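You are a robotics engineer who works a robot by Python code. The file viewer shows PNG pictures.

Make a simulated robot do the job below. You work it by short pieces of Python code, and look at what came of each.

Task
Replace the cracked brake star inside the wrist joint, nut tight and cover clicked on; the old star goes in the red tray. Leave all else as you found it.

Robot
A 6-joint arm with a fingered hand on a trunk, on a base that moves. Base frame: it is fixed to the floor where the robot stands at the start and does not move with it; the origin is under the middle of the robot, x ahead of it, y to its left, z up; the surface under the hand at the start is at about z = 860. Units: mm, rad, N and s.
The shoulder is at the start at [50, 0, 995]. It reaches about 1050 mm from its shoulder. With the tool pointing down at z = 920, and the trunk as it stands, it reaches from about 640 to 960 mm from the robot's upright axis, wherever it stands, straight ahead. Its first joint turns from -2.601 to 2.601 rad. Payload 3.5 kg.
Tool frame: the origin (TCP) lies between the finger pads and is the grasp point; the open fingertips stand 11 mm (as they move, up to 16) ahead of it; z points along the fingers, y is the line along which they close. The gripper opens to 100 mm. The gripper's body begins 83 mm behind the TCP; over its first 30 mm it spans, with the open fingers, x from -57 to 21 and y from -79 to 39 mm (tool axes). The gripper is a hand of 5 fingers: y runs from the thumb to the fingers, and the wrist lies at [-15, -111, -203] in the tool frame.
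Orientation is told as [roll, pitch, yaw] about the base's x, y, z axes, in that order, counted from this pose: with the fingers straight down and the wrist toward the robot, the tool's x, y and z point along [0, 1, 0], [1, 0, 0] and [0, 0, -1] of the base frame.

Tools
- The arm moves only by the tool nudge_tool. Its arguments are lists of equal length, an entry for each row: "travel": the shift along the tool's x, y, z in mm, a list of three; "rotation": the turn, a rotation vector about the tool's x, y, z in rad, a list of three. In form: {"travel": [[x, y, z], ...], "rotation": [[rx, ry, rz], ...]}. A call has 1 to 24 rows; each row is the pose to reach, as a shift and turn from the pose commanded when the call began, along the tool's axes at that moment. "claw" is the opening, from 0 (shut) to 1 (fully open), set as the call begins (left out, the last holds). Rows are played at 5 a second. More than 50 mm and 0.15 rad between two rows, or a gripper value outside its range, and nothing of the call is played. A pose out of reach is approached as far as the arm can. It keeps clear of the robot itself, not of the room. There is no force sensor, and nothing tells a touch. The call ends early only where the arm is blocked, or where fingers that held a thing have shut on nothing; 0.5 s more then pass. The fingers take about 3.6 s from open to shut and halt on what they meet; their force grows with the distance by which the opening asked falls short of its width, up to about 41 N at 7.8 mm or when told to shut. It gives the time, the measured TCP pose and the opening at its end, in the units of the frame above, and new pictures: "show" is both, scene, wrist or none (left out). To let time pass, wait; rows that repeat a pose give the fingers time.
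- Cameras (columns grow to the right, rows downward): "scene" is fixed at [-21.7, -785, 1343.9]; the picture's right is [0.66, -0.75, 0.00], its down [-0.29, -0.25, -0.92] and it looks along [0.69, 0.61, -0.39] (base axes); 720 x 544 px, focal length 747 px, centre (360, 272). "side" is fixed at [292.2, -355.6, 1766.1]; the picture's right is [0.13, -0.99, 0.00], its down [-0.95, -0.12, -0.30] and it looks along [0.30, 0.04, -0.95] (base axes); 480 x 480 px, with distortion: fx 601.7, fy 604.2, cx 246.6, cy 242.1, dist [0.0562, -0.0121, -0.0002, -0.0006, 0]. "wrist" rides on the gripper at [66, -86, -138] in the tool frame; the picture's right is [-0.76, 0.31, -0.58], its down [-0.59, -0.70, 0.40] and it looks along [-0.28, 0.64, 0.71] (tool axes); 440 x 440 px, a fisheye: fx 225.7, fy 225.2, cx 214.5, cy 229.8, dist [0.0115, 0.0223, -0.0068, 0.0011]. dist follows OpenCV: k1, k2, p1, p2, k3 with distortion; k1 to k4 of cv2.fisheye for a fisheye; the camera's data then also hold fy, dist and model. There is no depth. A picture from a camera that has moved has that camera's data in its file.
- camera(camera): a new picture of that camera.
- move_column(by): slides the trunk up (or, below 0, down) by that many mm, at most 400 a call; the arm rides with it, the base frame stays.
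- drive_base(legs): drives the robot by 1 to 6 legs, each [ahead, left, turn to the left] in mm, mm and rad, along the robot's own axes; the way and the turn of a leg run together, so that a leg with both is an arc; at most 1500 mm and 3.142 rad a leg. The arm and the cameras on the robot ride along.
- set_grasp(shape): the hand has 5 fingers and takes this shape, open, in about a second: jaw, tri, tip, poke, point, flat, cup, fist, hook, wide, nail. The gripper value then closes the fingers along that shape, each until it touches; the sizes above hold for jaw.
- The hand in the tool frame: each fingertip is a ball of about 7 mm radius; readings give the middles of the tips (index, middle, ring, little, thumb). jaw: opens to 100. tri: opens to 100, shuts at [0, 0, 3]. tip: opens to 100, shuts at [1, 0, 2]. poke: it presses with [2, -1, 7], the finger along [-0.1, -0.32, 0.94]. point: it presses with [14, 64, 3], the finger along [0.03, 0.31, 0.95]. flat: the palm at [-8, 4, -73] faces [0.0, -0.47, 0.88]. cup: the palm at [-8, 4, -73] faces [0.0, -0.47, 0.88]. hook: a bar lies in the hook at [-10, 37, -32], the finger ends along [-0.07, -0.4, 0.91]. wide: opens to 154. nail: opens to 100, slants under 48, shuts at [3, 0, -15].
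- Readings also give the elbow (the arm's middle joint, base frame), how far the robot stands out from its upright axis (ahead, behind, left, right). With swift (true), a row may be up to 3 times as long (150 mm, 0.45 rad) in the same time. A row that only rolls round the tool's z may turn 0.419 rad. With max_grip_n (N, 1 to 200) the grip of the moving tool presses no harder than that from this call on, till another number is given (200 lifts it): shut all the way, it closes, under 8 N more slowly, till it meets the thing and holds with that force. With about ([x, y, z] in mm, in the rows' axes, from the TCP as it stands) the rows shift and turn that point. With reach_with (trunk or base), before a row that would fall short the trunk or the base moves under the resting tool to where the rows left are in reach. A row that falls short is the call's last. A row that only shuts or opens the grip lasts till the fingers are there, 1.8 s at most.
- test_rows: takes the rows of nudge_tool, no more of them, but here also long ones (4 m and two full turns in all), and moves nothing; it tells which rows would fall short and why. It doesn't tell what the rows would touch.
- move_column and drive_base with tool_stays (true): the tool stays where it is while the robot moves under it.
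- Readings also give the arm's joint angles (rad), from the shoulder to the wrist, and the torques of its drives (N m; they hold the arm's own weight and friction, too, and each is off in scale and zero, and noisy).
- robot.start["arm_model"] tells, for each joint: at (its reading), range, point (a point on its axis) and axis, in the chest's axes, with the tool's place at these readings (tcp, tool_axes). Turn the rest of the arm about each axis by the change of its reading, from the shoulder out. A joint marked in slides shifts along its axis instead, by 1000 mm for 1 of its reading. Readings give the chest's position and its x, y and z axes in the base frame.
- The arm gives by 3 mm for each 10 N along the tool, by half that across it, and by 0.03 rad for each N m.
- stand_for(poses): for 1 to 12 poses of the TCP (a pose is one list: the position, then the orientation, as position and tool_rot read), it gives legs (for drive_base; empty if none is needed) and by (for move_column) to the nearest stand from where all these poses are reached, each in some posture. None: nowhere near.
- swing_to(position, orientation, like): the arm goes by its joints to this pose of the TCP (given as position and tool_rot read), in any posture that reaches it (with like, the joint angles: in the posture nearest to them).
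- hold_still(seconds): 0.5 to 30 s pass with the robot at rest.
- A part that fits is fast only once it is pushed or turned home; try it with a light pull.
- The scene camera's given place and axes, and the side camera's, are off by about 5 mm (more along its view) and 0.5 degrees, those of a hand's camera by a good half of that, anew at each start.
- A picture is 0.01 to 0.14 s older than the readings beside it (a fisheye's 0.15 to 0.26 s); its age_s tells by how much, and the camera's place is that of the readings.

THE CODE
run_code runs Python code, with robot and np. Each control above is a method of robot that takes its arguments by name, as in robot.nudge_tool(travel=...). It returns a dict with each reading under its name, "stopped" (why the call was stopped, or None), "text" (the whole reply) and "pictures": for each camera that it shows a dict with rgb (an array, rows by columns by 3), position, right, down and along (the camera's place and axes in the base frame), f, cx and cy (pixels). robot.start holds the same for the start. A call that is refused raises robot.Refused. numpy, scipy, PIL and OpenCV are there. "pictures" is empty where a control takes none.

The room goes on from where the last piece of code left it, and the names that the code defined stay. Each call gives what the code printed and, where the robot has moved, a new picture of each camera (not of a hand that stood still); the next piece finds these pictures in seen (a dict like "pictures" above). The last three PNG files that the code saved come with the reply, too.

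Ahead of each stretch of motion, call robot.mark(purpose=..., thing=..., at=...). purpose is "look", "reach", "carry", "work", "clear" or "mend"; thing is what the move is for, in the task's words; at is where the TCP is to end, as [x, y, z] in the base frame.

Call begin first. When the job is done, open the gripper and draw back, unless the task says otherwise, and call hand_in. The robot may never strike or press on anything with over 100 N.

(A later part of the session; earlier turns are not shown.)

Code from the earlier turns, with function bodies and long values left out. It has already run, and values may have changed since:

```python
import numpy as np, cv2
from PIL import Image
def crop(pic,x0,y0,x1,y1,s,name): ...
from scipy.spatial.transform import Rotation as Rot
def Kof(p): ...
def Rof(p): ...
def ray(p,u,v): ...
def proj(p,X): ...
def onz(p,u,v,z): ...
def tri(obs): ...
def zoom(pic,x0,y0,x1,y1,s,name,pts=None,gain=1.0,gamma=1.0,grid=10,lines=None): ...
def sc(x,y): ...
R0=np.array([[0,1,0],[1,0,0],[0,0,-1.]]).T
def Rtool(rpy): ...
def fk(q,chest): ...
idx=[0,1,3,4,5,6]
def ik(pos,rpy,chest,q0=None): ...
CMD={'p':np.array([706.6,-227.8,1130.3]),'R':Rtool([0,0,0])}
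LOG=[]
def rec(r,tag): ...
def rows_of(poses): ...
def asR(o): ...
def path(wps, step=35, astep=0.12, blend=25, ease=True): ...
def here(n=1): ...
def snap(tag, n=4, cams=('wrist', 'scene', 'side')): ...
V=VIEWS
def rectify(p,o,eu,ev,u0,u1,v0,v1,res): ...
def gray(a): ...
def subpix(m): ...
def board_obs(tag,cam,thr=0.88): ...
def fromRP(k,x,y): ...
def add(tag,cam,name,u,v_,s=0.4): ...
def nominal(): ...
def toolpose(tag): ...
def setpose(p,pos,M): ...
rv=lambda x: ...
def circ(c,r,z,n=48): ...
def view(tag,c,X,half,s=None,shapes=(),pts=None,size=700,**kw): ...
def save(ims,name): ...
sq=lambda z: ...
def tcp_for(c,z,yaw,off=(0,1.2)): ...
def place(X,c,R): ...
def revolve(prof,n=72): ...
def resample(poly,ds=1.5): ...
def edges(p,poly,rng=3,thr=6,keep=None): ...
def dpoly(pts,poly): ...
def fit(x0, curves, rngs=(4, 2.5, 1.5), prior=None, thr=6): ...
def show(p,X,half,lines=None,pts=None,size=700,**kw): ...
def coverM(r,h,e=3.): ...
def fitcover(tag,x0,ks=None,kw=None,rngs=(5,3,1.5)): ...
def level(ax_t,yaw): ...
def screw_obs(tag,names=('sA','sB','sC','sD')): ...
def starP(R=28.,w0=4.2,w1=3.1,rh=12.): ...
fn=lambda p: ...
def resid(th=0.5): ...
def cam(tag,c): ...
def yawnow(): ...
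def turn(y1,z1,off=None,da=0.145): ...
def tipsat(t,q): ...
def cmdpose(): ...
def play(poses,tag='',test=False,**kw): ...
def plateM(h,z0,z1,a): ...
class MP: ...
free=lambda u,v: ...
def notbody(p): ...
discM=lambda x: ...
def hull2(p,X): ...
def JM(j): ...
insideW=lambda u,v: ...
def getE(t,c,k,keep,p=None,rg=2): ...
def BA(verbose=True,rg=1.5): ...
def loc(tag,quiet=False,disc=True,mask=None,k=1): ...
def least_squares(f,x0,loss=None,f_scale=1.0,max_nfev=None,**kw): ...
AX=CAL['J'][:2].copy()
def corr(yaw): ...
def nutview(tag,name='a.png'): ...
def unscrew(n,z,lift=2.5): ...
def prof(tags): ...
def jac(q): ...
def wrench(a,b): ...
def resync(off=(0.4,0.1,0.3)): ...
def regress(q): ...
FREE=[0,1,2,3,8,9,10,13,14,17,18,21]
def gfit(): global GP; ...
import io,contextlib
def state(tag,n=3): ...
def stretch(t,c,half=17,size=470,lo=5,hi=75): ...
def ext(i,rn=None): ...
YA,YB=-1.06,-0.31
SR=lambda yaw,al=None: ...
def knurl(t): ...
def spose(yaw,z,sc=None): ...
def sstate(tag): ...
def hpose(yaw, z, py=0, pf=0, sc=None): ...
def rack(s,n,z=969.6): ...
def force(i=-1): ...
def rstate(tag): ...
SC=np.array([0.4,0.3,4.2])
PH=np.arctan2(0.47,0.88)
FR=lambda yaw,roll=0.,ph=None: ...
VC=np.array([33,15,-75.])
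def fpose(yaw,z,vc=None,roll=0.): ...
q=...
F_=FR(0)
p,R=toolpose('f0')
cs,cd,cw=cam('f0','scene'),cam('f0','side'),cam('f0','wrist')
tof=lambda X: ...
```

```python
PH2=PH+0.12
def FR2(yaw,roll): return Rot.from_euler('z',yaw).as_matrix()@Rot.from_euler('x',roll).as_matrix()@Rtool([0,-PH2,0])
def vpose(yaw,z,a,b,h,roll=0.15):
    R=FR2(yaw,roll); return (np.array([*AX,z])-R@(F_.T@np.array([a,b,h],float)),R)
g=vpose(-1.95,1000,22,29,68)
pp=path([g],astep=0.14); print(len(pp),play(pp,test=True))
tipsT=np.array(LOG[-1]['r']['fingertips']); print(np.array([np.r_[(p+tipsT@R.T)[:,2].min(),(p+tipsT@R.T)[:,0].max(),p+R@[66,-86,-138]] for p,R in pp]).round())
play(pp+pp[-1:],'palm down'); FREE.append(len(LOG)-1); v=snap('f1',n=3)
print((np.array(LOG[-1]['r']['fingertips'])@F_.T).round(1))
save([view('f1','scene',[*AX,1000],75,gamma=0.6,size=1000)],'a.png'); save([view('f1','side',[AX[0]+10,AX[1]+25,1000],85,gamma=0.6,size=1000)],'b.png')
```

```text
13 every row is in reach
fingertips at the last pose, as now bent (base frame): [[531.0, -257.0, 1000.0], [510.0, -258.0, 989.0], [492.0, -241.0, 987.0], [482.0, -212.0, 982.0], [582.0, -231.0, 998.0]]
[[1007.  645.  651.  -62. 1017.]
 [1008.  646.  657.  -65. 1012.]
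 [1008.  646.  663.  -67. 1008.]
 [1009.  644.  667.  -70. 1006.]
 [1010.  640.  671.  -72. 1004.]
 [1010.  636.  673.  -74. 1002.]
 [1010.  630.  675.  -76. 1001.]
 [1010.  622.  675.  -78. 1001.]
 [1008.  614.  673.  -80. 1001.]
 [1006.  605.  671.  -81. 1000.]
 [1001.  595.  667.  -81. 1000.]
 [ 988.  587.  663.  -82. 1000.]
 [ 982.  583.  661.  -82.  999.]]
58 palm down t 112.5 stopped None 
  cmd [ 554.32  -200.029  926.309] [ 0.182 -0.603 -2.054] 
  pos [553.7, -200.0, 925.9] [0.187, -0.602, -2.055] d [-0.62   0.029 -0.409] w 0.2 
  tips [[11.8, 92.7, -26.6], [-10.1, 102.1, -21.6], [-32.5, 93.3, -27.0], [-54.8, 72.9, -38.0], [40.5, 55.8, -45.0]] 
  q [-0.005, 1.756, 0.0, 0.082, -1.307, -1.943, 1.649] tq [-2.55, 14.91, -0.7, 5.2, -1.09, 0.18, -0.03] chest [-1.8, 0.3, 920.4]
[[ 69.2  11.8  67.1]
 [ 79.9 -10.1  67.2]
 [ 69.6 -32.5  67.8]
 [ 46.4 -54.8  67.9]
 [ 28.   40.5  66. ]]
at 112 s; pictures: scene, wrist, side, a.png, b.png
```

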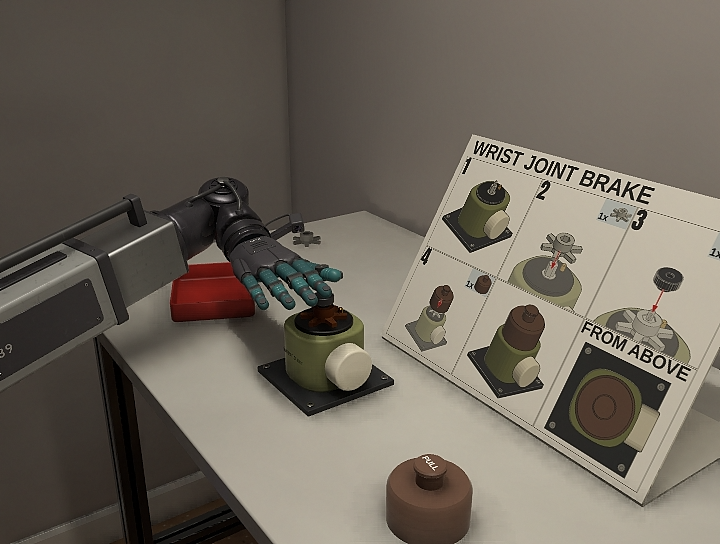

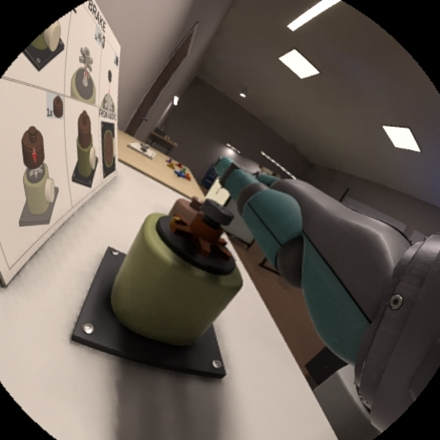

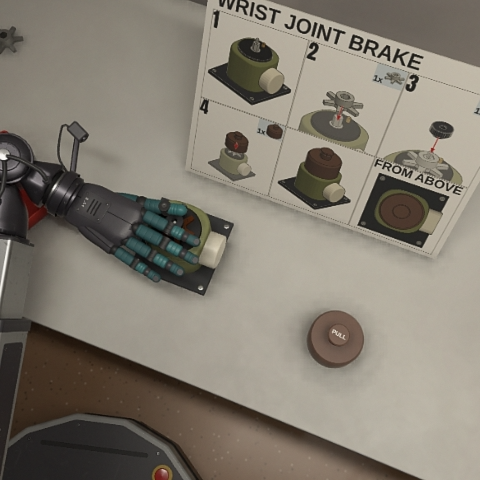

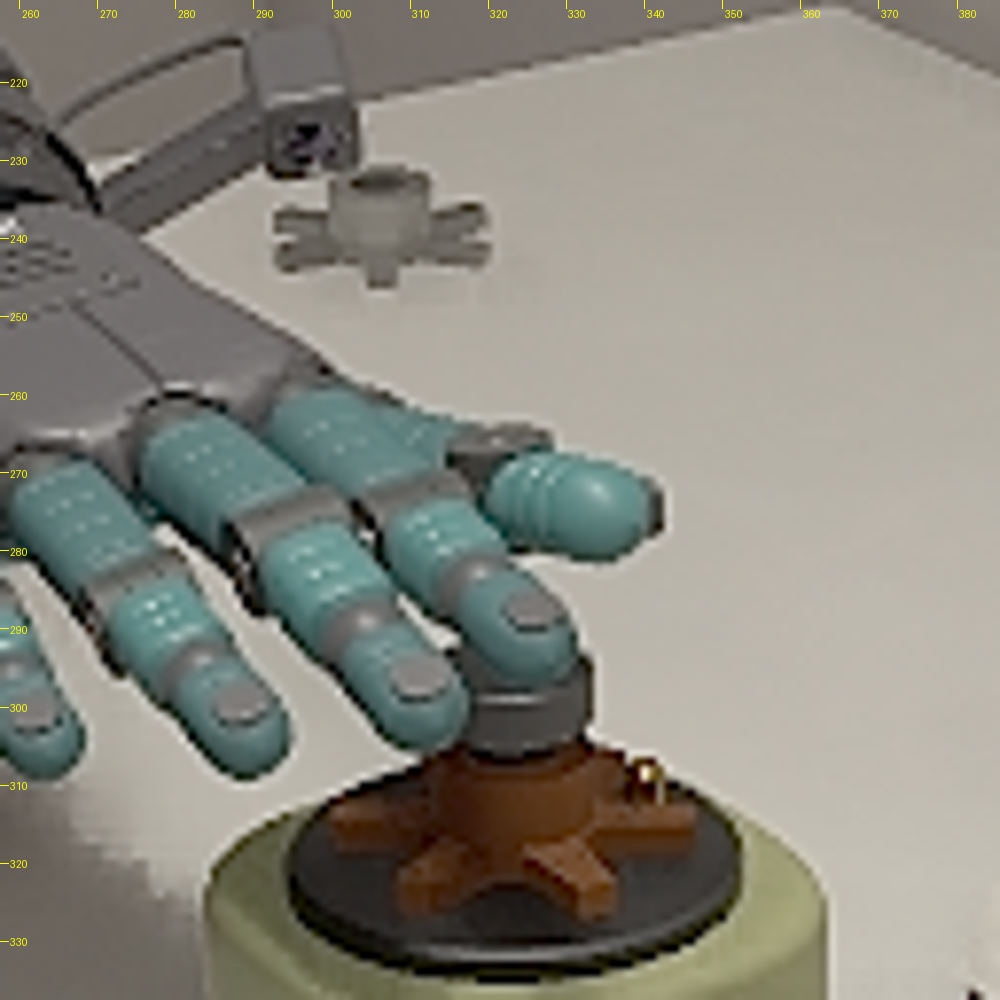

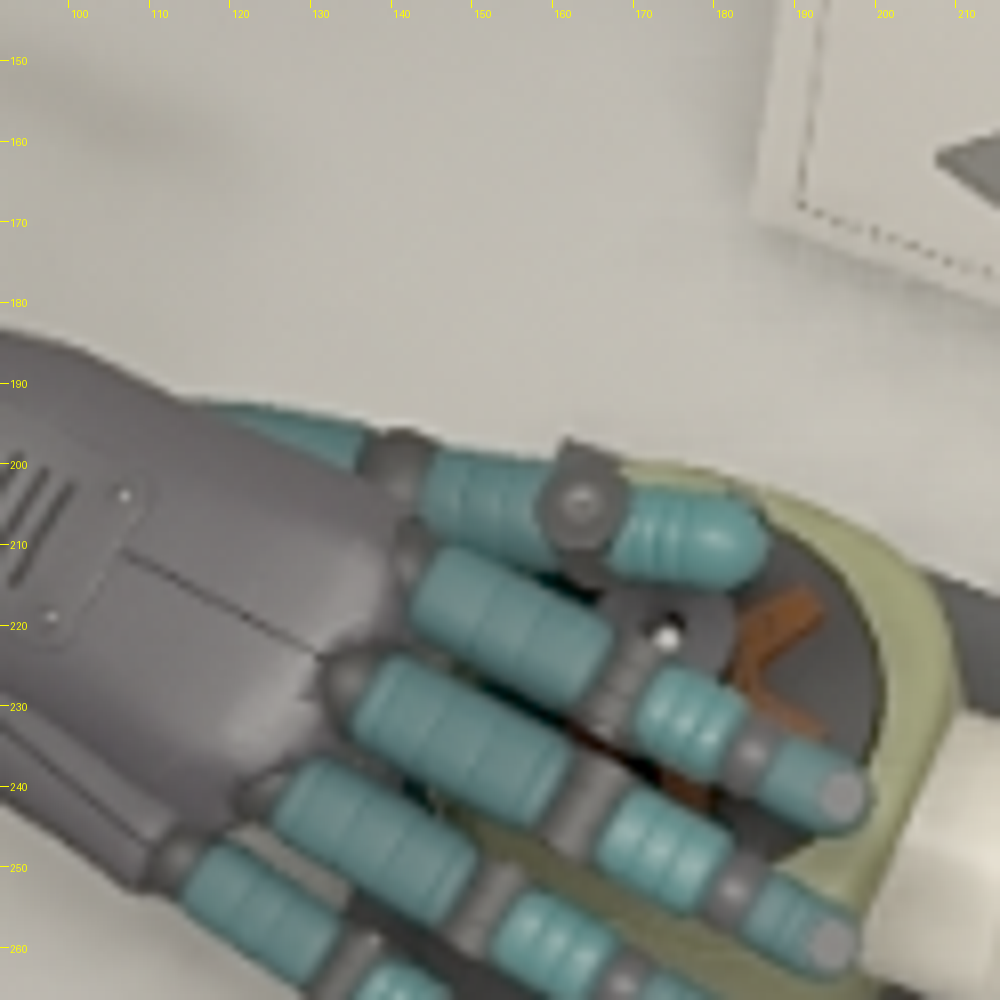

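```python
p,R=toolpose('f1'); cs,cd,cw=cam('f1','scene'),cam('f1','side'),cam('f1','wrist')
tof=lambda X:F_@(R.T@(X-p))
for n,a,b in (('iMCP',(298,259),(142.5,211)),('iPIP',(310.5,276),(168,226)),('iDIP',(318.5,285),(184,235.5)),('itip',(324.5,291),(193.5,241)),('tIP',(321.5,270.5),(164,206.5)),('ttip',(334,274.5),(180.5,209.7))):
    X,e=tri([(cs,*a),(cd,*b)]); print(n,X.round(1),tof(X).round(1),e)
for n,b,c in (('tMCP',(141,202),(254,198)),('tIP',(164,206.5),(233,177)),('ttip',(180.5,209.7),(224,166))):
    X,e=tri([(cw,*c),(cd,*b)]); print(n,X.round(1),tof(X).round(1),e)
zoom(V['f1']['wrist'],170,140,330,300,6,'a.png',gamma=0.6)
with contextlib.redirect_stdout(io.StringIO()): gfit()
ext(len(LOG)-1)
```

```text
iMCP [ 561.9 -182.4 1011.1] [-9.4 13.8 85.8] [0.3, 0.3]
iPIP [ 547.5 -218.  1003.8] [27.8 12.4 74.1] [0.1, 0.1]
iDIP [ 537.3 -241.  1002.6] [52.6 11.2 70. ] [0.3, 0.3]
itip [ 532.1 -254.7 1001. ] [67.  11.2 66.6] [0.1, 0.1]
tIP [ 576.5 -207.2  998.6] [ 6.2 34.3 67.9] [0.2, 0.2]
ttip [ 573.7 -230.4 1000.9] [28.8 40.6 66.6] [0.0, 0.0]
tMCP [ 580.8 -174.4  994.3] [-26.1  25.7  68.8] [0.6, 0.6]
tIP [ 577.6 -207.2  997.1] [ 5.6 35.1 66.4] [0.9, 0.9]
ttip [ 574.6 -230.6 1000.2] [28.6 41.4 65.8] [0.7, 0.7]
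58 palm down dtau [-0.08 -0.29  0.13 -0.14  0.02 -0.02] F(tool) [-0.   0.4 -0.6] M(base) [-0.01  0.02  0.05] M axis 0.06
at 112 s; pictures: a.png
```

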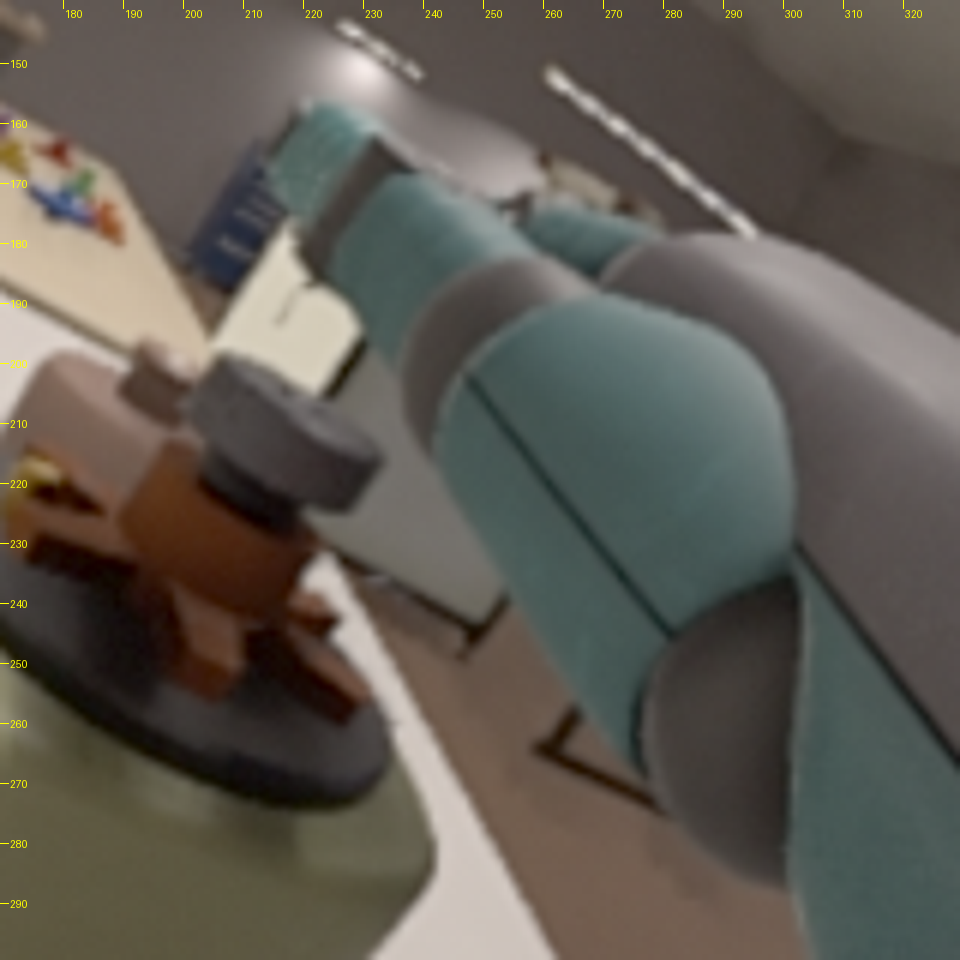

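```python
PH2=PH+0.08
def vp(yaw,a,lead=0,db=0,dz=0):
    roll=np.interp(a,[5,30],[0.30,0.18]); h=np.interp(a,[5,30,46],[73.3,69.7,68.5]); p,R=vpose(yaw,969.3+dz,a,31.5,h,roll)
    c,s=np.cos(yaw),np.sin(yaw); return (p+lead*np.array([c,s,0])+db*np.array([-s,c,0]),R)
for y in(-2.05,-2.0,-1.95,-1.6,-1.55,-1.5): print(y,play([vp(y,7,15)],test=True)[:70],'|',play([vp(y,48)],test=True)[:40])
def vstate(tag):
    snap(tag,n=3); p,R=toolpose(tag); w=force(); y=Rot.from_matrix(CMD['R']@F_.T).as_euler('xyz')[2]; Rz=rv([0,0,-y])
    print('nut (a,b,h)',(F_@R.T@(np.array([*AX,969.3])-p)).round(1),'F (fwd,left,up)',(Rz@w[:3]).round(1),'tips',(np.array(LOG[-1]['r']['fingertips'])@F_.T)[[0,1,4]].round(1).tolist()); ext(len(LOG)-1); knurl(tag)
    save([view(tag,c,[*AX,968],45,gamma=0.6,size=520) for c in('scene','wrist','side')],'a.png')
YV=-1.95
robot.mark(purpose='reach',thing='nut',at=vp(YV,7)[0].tolist())
pp=path([vp(YV,50,0,0,16),vp(YV,50)],step=11,blend=5)+[vp(YV,a,l,db) for a,l,db in((46,0,0.5),(41,2,1),(36,4,1),(31,6,1),(27,7,0.5))]
play(pp,'V on'); vstate('v0')
```

```text
-2.05 every row is in reach
fingertips at the last pose, as now bent (base f | would fall short: row 1 (row 1: joint 5 
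-2.0 every row is in reach
fingertips at the last pose, as now bent (base f | every row is in reach
fingertips at the 
-1.95 every row is in reach
fingertips at the last pose, as now bent (base f | every row is in reach
fingertips at the 
-1.6 would fall short: row 1 (row 1: joint 3 at its end (1 is at the should | every row is in reach
fingertips at the 
-1.55 would fall short: row 1 (row 1: joint 3 at its end (1 is at the should | would fall short: row 1 (row 1: joint 3 
-1.5 would fall short: row 1 (row 1: joint 3 at its end (1 is at the should | would fall short: row 1 (row 1: joint 3 
59 V on t 115.3 stopped None 
  cmd [ 556.131 -200.096  892.507] [ 0.23  -0.559 -2.073] 
  pos [556.8, -200.1, 892.0] [0.227, -0.57, -2.065] d [ 0.669 -0.004 -0.507] w 0.2 
  tips [[11.6, 92.9, -27.1], [-10.1, 102.1, -21.6], [-32.5, 93.3, -27.0], [-54.8, 72.9, -38.0], [48.5, 52.8, -46.2]] 
  q [-0.003, 1.707, 0.0, 0.073, -1.258, -1.904, 1.742] tq [1.38, 15.45, -0.53, -1.29, -1.46, -0.76, 0.2] chest [-0.8, 0.7, 921.6]
nut (a,b,h) [21.2 30.  71.2] F (fwd,left,up) [ 6.8 -2.4 -0.3] tips [[69.2, 11.6, 67.7], [79.9, -10.1, 67.2], [24.8, 48.5, 65.6]]
59 V on dtau [ 3.85  0.56 -5.01 -0.5  -0.86  0.21] F(tool) [-2.   5.   3.7] M(base) [ 0.   -0.09 -0.43] M axis -0.31
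v0
[[ 62  63  64  89  62  69  74  72  53  57  56  57  42  57  98  84  54  61  59  49  10  79]
 [ 54  56  75  61  62  65  74  82  23  59  64  64  64  62  59  60  56  38  24  49  69  89]
 [ 49  50  72  53  62  69  57  64  14  23  21  21  20  21  20  23  16  44 134 107 101  93]
 [ 66  64  35  77  72  59  52  59  88  99 119 117 122 106  76  53  27  29  29  28  33  25]
 [ 84  99 139  98  82  88  89  90  95 102  69   6  18  22  24  30  30  34  52  22   0 127]]
at 115 s; pictures: scene, wrist, side, a.png
```

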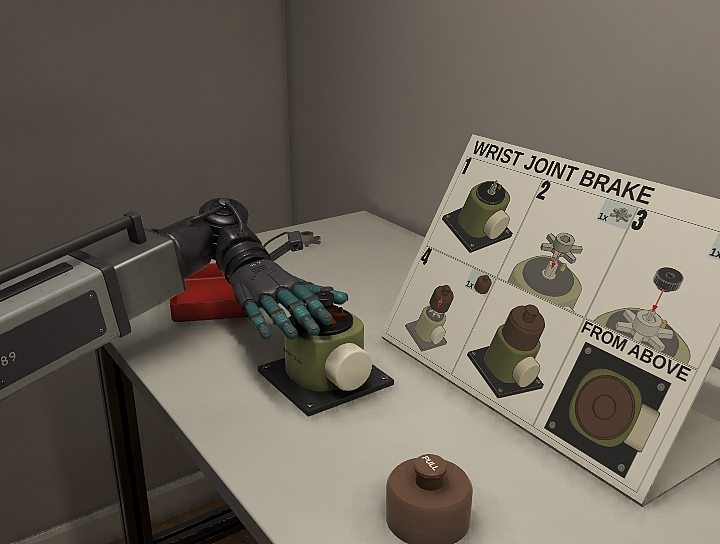

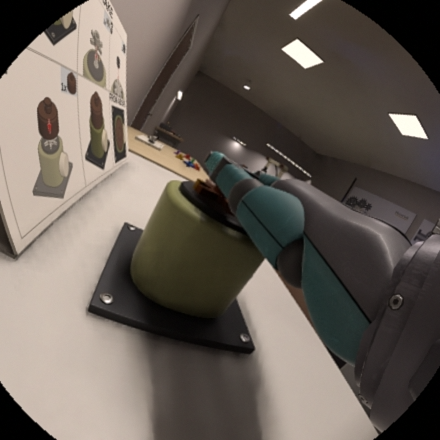

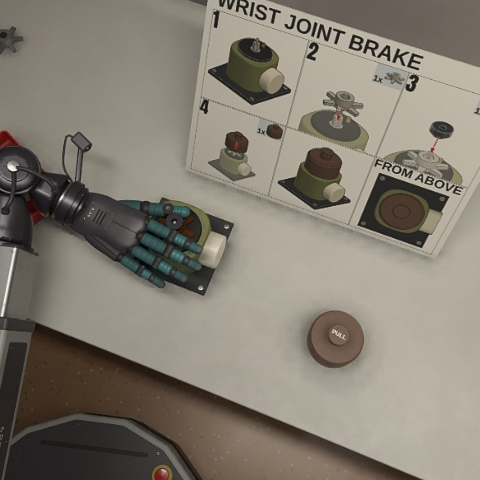

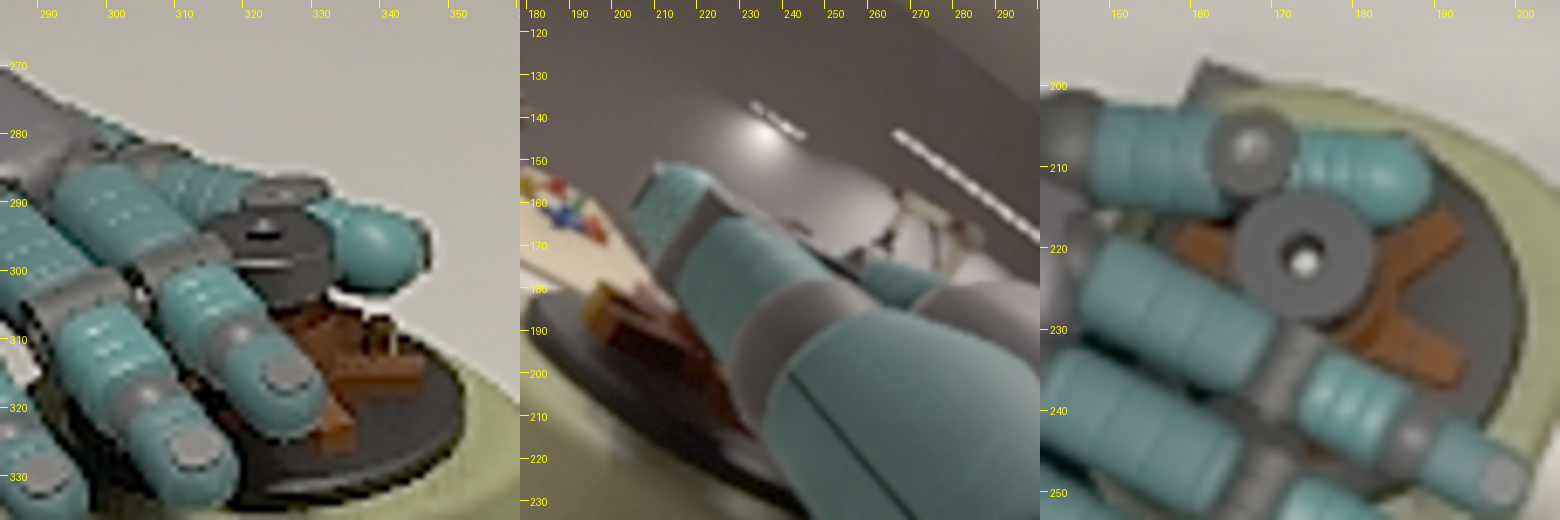

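```python
play([vp(y,a,l) for y,a,l in((-1.96,22,7),(-1.98,17,7.5),(-2.0,12,8),(-2.01,9,8))],'V in'); vstate('v1')
```

```text
60 V in t 116.6 stopped None 
  cmd [ 555.059 -219.63   890.227] [ 0.33  -0.546 -2.186] 
  pos [560.1, -213.8, 889.4] [0.321, -0.596, -2.165] d [ 5.041  5.83  -0.827] w 93.0 
  tips [[9.4, 93.0, -28.8], [-10.1, 102.1, -21.6], [-32.5, 93.3, -27.0], [-54.8, 72.9, -38.0], [53.1, 49.2, -44.9]] 
  q [0.017, 1.682, 0.0, 0.079, -1.297, -1.897, 1.827] tq [10.17, 17.94, -0.41, -12.07, -2.48, -2.44, 0.67] chest [1.7, 1.6, 921.2]
nut (a,b,h) [11.9 28.4 73.9] F (fwd,left,up) [22.3 -5.6  0.5] tips [[68.5, 9.4, 69.2], [79.9, -10.1, 67.2], [22.2, 53.1, 62.8]]
60 V in dtau [ 12.64   2.97 -15.1   -1.5   -2.52   0.68] F(tool) [-4.9 16.4 12.1] M(base) [ 0.01 -0.34 -1.3 ] M axis -1.13
v1
[[ 49  50  43  36  21  67 139 154 150 169 166 163 160 156 150 148 146 145 144 145 148 153]
 [ 61  53  58  69  76  68  62  66  62  63  61  98  93 119 169 161 179 175 174 176 154 131]
 [ 78  63  72  76  80  88  57  48  33  14  13  12  10   6   3  21  17  46  36  34  35  36]
 [ 47  46  50  55  59  64  70  78  85  86 116 118 121 107  78  52  36  23  21  21  24   9]
 [ 75  84  97 125 147  78  83  88  88  91 103  31  10  20  23  25  28  28  45  20   0  20]]
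at 117 s; pictures: scene, wrist, side, a.png
```

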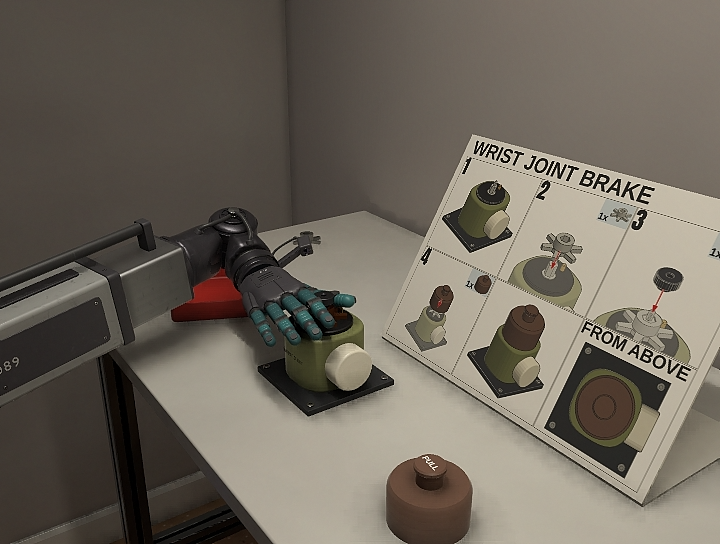

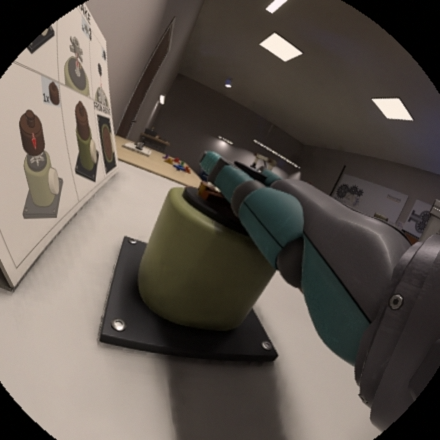

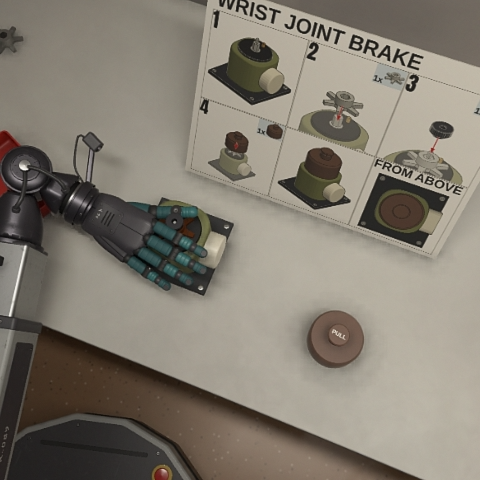

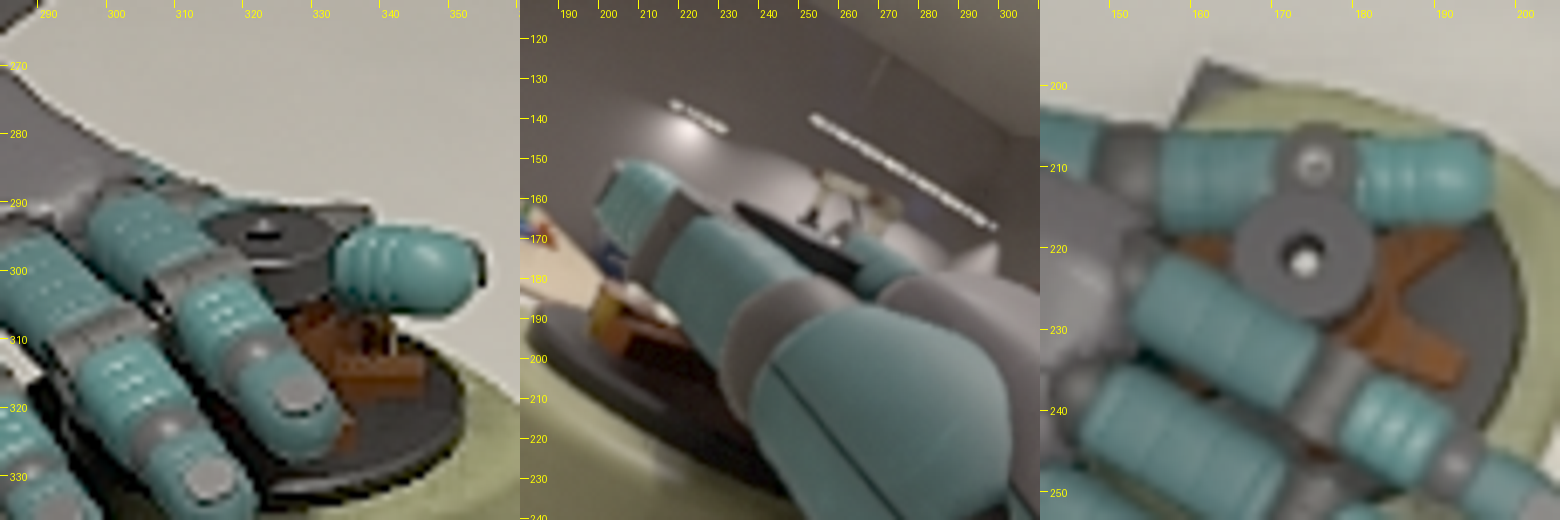

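```python
for t in('v0','v1'):
    p,R=toolpose(t); tp=np.array(V[t]['r']['fingertips'])
    W_=lambda abh:p+R@F_.T@np.array(abh,float)
    tt=p+R@tp[4]; cm=W_([-70,9,66]); print(t,'thumb tip',tt.round(1),'IP~',(cm+0.77*(tt-cm)).round(1),'index a=12',W_([12,13,78.5]).round(1),'PIP',W_([28,12.4,74]).round(1),'palm',W_([-30,-8,66]).round(1),'CMC',cm.round(1))
cs,cd,cw=cam('v1','scene'),cam('v1','side'),cam('v1','wrist')
print(tri([(cs,347.5,299.8),(cd,191.5,211.8),(cw,208,160)]),tri([(cd,175.3,211.8),(cw,218,171)]),tri([(cs,313.5,303),(cd,177,236.3)]))
save([view('v1',c,[*AX,968],32,gamma=0.6,size=750) for c in('scene','wrist')],'a.png')
```

```text
v0 thumb tip [ 582.5 -230.3  967.7] IP~ [ 582.4 -206.9  964.1] index a=12 [ 553.  -203.9  972.4] PIP [ 547.1 -219.1  969.3] palm [ 551.4 -159.6  952.4] CMC [ 582.  -128.7  952.1]
v1 thumb tip [ 585.7 -240.8  966.4] IP~ [ 585.6 -217.7  961.8] index a=12 [ 551.6 -212.7  969.7] PIP [ 545.1 -227.8  967.2] palm [ 553.2 -169.8  946.9] CMC [ 585.3 -140.4  946.3]
(array([ 586.285, -240.727,  966.392]), [0.6, 1.0, 1.1]) (array([ 586.286, -218.451,  962.147]), [2.7, 2.7]) (array([ 543.75 , -226.765,  973.496]), [0.9, 0.9])
at 117 s; pictures: a.png
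```

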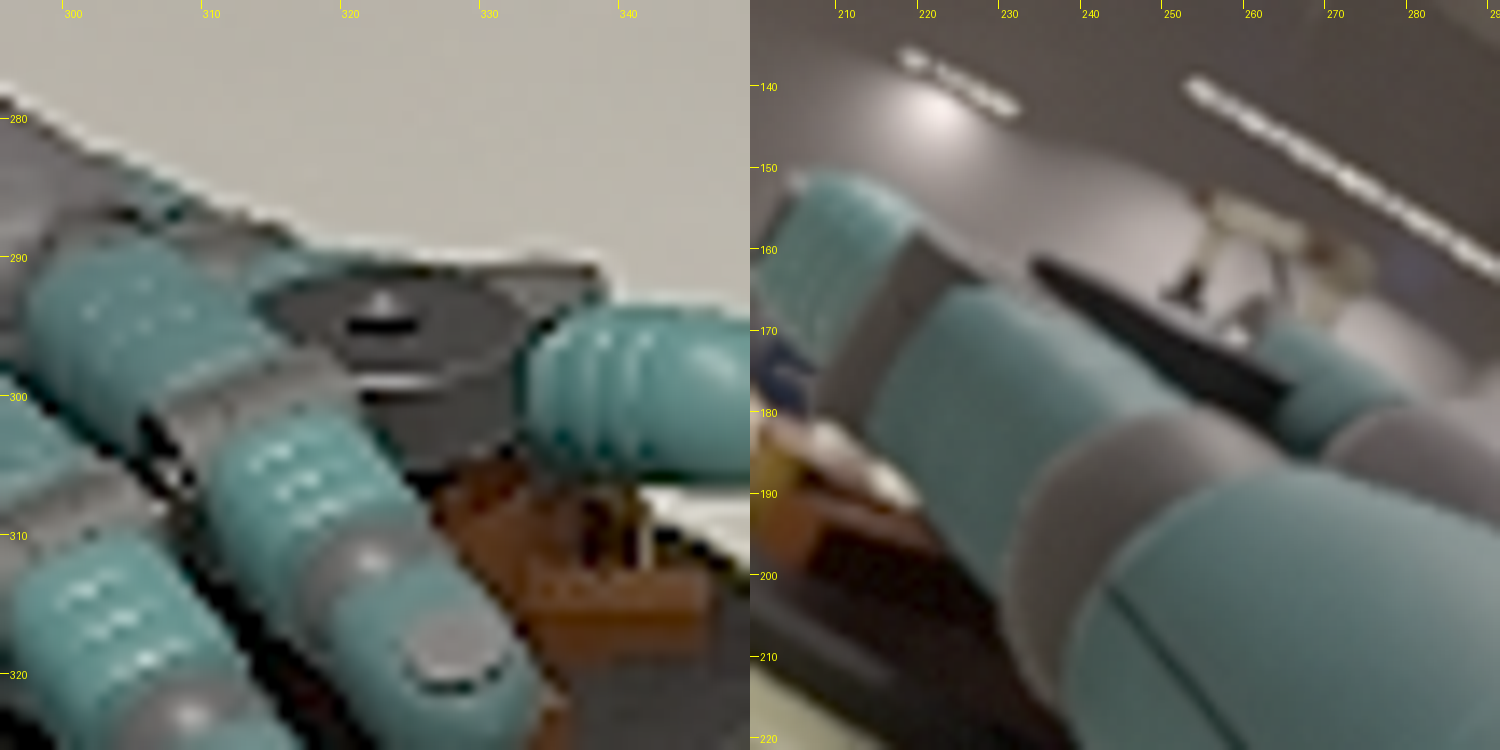

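```python
PH2=PH+0.0
def vp(yaw,a,lead=0,db=0,dz=0):
    roll=np.interp(a,[10,30],[0.42,0.30]); h=np.interp(a,[10,30,46],[70.7,69.2,68.3]); p,R=vpose(yaw,969.6+dz,a,30.5,h,roll)
    c,s=np.cos(yaw),np.sin(yaw); return (p+lead*np.array([c,s,0])+db*np.array([-s,c,0]),R)
f_=np.array([np.cos(-2.01),np.sin(-2.01),0])
pp=path([(CMD['p']-20*f_+[0,0,1],CMD['R']),vp(-2.0,27,-1,0,0.5)],step=7,astep=0.06,blend=3)+[vp(-2.0,a,l,0,0.5) for a,l in((24,2),(20,4),(16,6),(12,7.5),(10,8))]
play(pp,'V in'); vstate('v2')
def heights(t):
    p,R=toolpose(t); tp=np.array(V[t]['r']['fingertips']); W_=lambda abh:p+R@F_.T@np.array(abh,float)
    a=(F_@R.T@(np.array([*AX,969.3])-p))[0]; tt=p+R@tp[4]; cm=W_([-70,9,66]); print('thumb contact z %.1f index contact z %.1f'%((cm+(a+62)/92*(tt-cm))[2]+0.7,W_([a,13,81.6-0.27*a])[2]))
heights('v2')
```

```text
61 V in t 119.5 stopped None 
  cmd [ 567.871 -218.08   893.108] [ 0.469 -0.445 -2.214] 
  pos [572.6, -211.2, 892.2] [0.475, -0.516, -2.211] d [ 4.729  6.88  -0.908] w 0.0 
  tips [[14.2, 92.5, -28.5], [-10.1, 102.1, -21.6], [-32.5, 93.3, -27.0], [-54.8, 72.9, -38.0], [47.8, 51.3, -44.3]] 
  q [0.007, 1.695, 0.0, 0.068, -1.262, -1.833, 1.963] tq [15.43, 20.22, -0.54, -10.4, -3.89, -1.98, 0.94] chest [1.8, 2.3, 921.3]
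nut (a,b,h) [15.7 28.4 70.6] F (fwd,left,up) [31.2 -1.   3.5] tips [[68.2, 14.2, 68.7], [79.9, -10.1, 67.2], [24.4, 47.8, 63.2]]
61 V in dtau [ 17.9    5.43 -13.79  -2.91  -2.09   0.96] F(tool) [ 0.3 25.  15.4] M(base) [ 0.08 -0.35 -1.26] M axis -1.34
v2
[[ 62  76  62  59  62  74  61  69  73  81  53  48  52  50  55  54  77  61  54  57  56  36]
 [ 62  75  55  58  60  86  62  71  79  84  54  59  61  58  51  50  50  54  58  38  33  64]
 [ 49  48  49  61  65  79  47  43  35  16  19  19  20  18  63  59  66  49  24  46 119  86]
 [ 93  90  68  60  64  55  56  59  86  99 118 139 121 107  78  52  37  24  23  23  26  18]
 [ 70  82  81  74  83  87  88  91  93  65  11  10  17  20  21  28  29  30  48  19   0 162]]
thumb contact z 968.6 index contact z 969.4
at 119 s; pictures: scene, wrist, side, a.png
```

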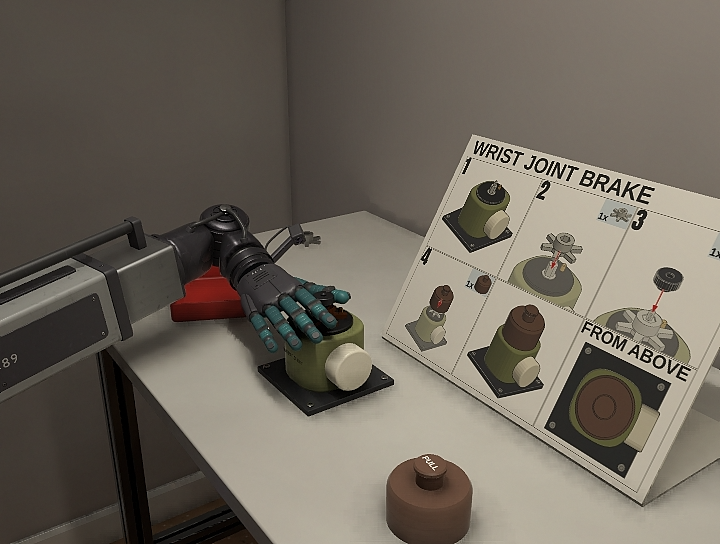

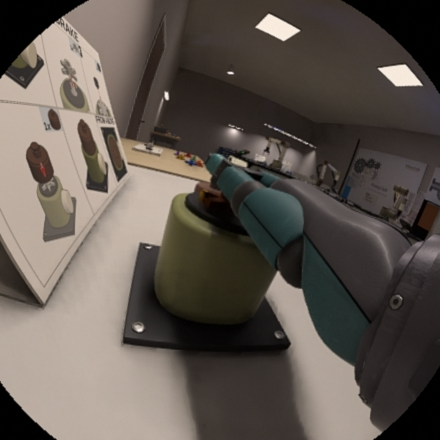

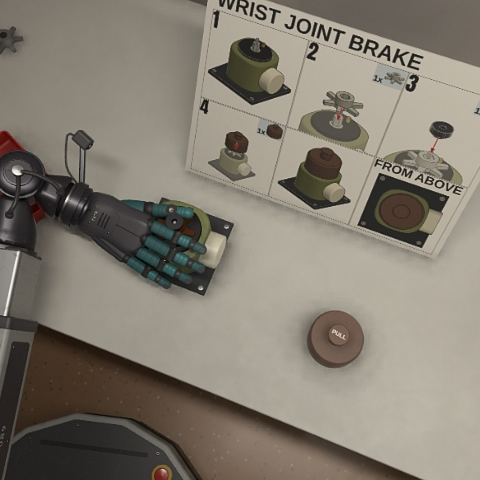

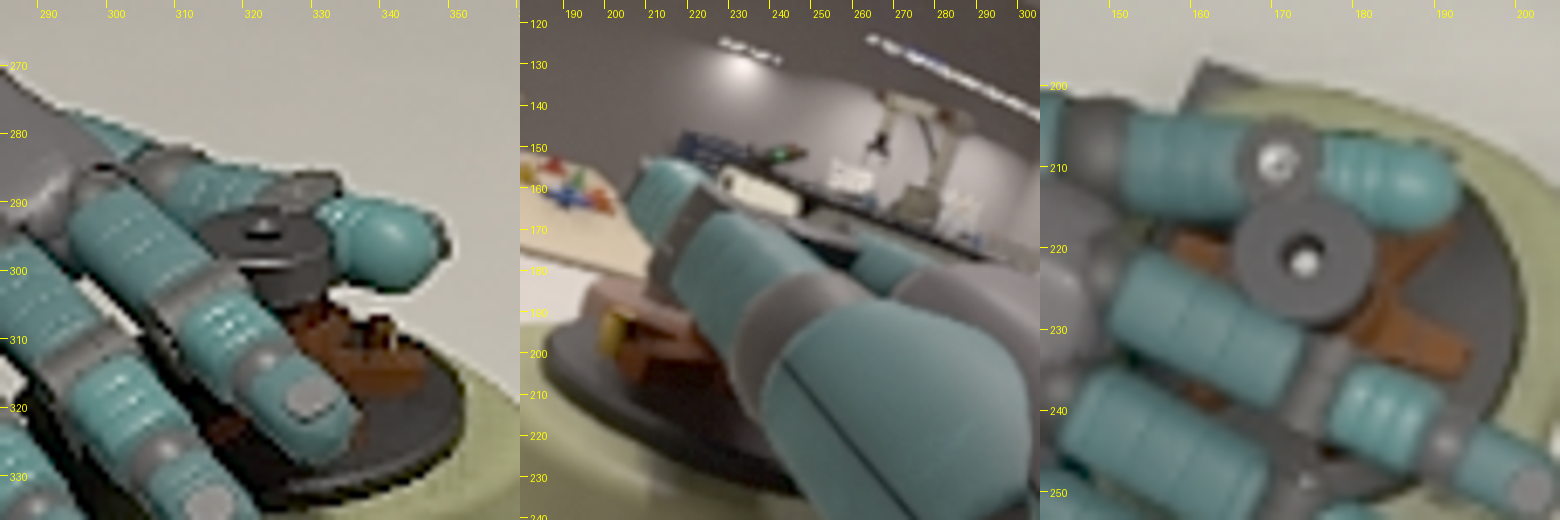

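```python
snap('v2b',n=4)
print(LOG[-1]['r']['text'])
ims=[Image.fromarray(np.clip(V['v2b'][c]['rgb'],0,255).astype(np.uint8)) for c in ('scene','side','wrist')]
save(ims,'full.png')
save([view('v2b',c,[*AX,968],70,gamma=0.6,size=640) for c in('scene','wrist','side')],'a.png')
```

```text
time: 119.5
position: [572.6, -211.2, 892.2]
tool_rot: [0.475, -0.516, -2.211]
grip_width: 0.0
shape: flat
fingertips: [[14.2, 92.5, -28.5], [-10.1, 102.1, -21.6], [-32.5, 93.3, -27.0], [-54.8, 72.9, -38.0], [47.8, 51.3, -44.3]]
joint angles: [0.007, 1.695, 0.0, 0.068, -1.262, -1.833, 1.963]
joint torques: [15.43, 20.22, -0.54, -10.4, -3.89, -1.98, 0.94]
elbow: [493.0, -0.9, 977.7]
joints allow a turn about the tool's z of: [0.349, -0.524]
trunk travel left (down, up): [-416.0, 294.0]
robot x, y, heading: [-0.3, -1.0, -0.002]
stands out: [685.0, 310.0, 311.0, 310.0]
chest position: [1.8, 2.3, 921.3]
chest axes: [[1.0, 0.0005, -0.0012], [-0.0005, 1.0, -0.0033], [0.0012, 0.0033, 1.0]]
at 119 s; pictures: full.png, a.png
```

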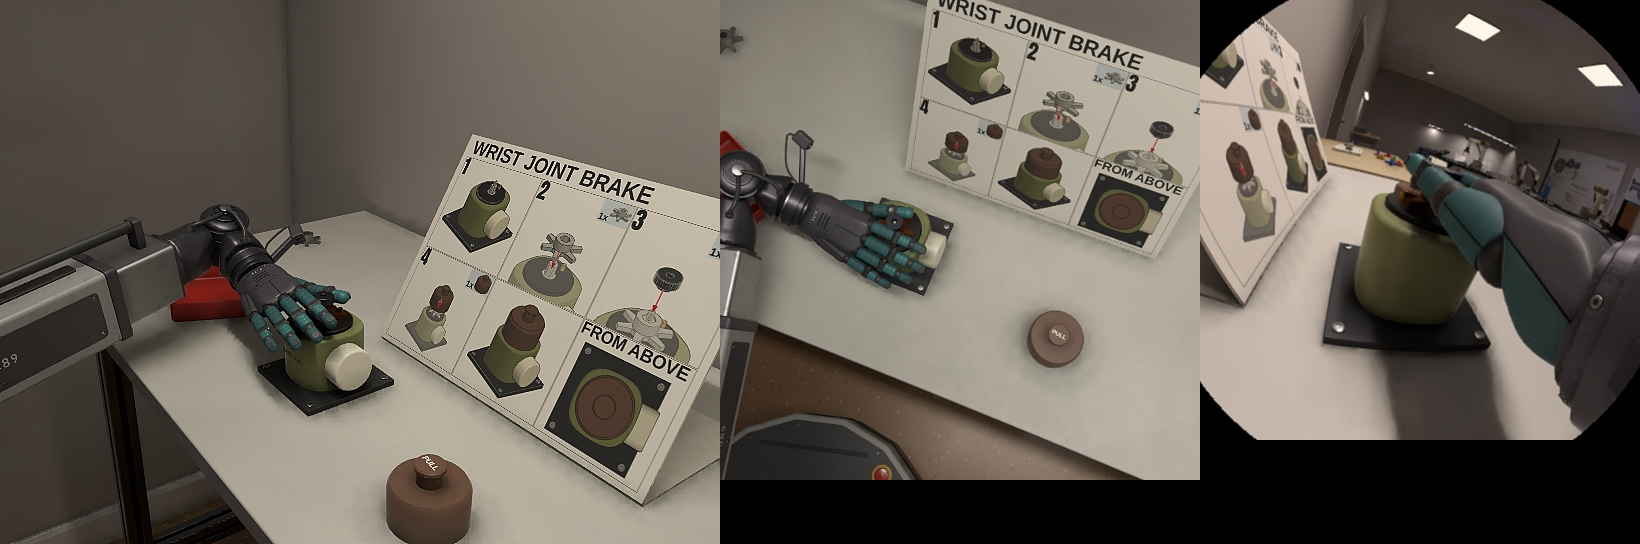

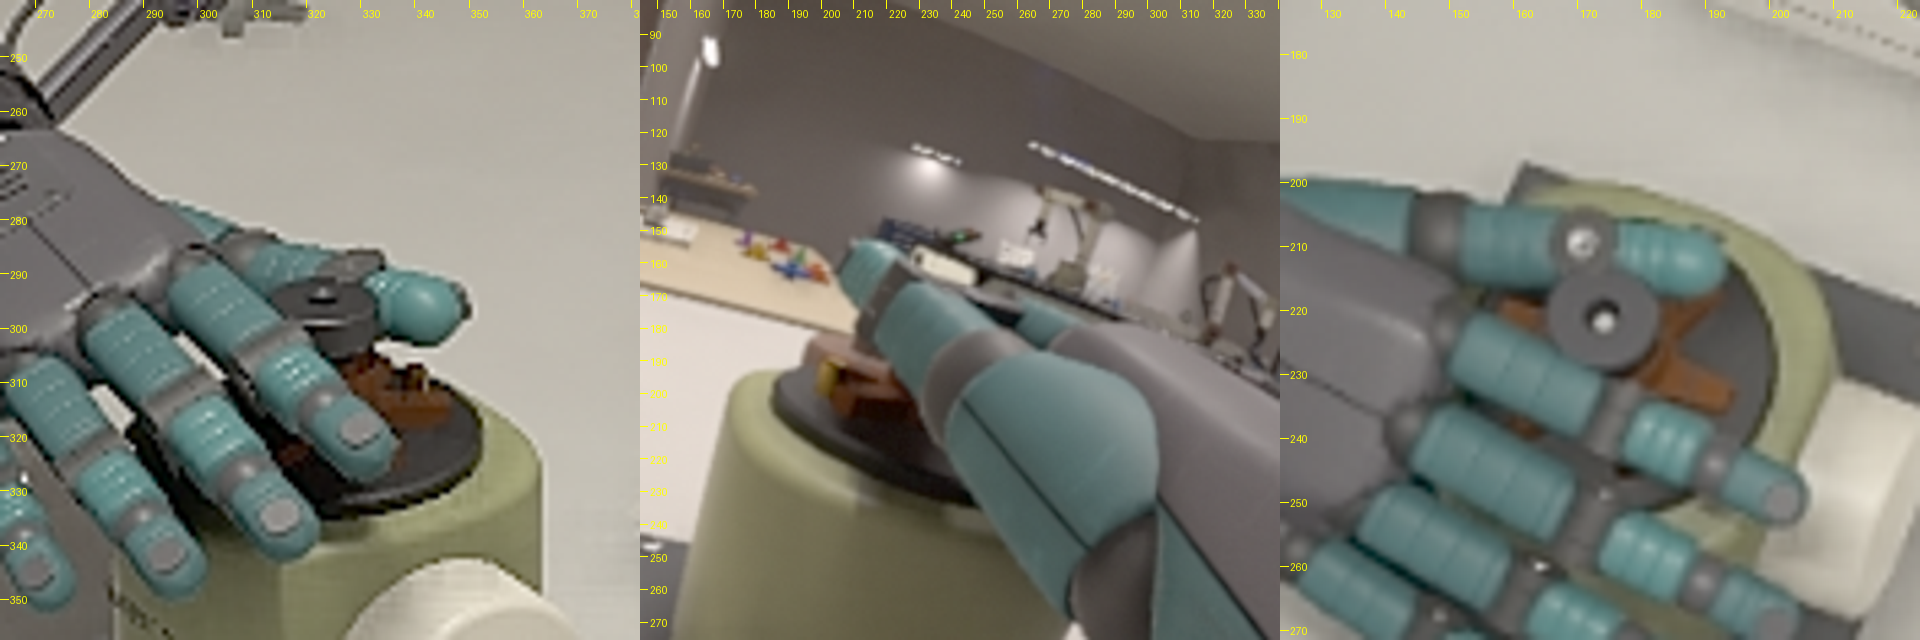

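```python
ps=[vp(y,10,8,0,0.5) for y in np.linspace(-2.0,-1.66,6)[1:]]
ps+=[ps[-1]]
print(play(ps,test=True))
robot.mark(purpose='work',thing='nut',at=ps[-1][0].tolist())
r=play(ps,'v3')
vstate('v3'); heights('v3')
```

```text
every row is in reach
fingertips at the last pose, as now bent (base frame): [[545.0, -286.0, 961.0], [523.0, -294.0, 950.0], [503.0, -283.0, 942.0], [485.0, -258.0, 932.0], [582.0, -245.0, 970.0]]
62 v3 t 121.2 stopped None 
  cmd [ 567.302 -217.586  893.108] [ 0.469 -0.445 -1.874] 
  pos [571.3, -212.1, 891.5] [0.472, -0.506, -1.906] d [ 3.998  5.486 -1.608] w 93.0 
  tips [[11.2, 91.0, -26.0], [-10.1, 102.1, -21.6], [-32.5, 93.3, -27.0], [-54.8, 72.9, -38.0], [49.9, 51.5, -44.2]] 
  q [0.019, 1.716, 0.0, 0.005, -1.222, -1.543, 1.845] tq [12.76, 18.05, -0.52, 1.37, -3.52, -1.08, 0.7] chest [-1.2, 2.5, 920.0]
nut (a,b,h) [12.7 26.8 72. ] F (fwd,left,up) [27.5 -0.9  2.3] tips [[68.0, 11.2, 65.8], [79.9, -10.1, 67.2], [24.6, 49.9, 63.2]]
62 v3 dtau [15.23  4.54 -2.6  -2.52 -1.34  0.72] F(tool) [ 0.9 21.8 14.9] M(base) [ 0.14 -0.22 -0.93] M axis -1.06
v3
[[ 66  70  74  76  86  75  76  80  87  40  50  51  52  39  48  52  53  53  57  55  30  65]
 [ 63  68  72  87  64  72  79  86 101  49  59  59  54  53  53  53  54  58  45  17  85  90]
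 [ 59  62  66  89  66  79  60  51  41  16  20  16  66  60  61  58  49  38   0  88 141  73]
 [ 77  78  82  80  77  78  79  82  82  87  73  55  56  79  73  48  20  25  26  28  30  35]
 [ 57  63  78  56  54  48  52  56  66  76  79  74  63  34  63 103 100  79  14   3   0 159]]
thumb contact z 968.2 index contact z 969.4
at 121 s; pictures: scene, wrist, side, a.png
```

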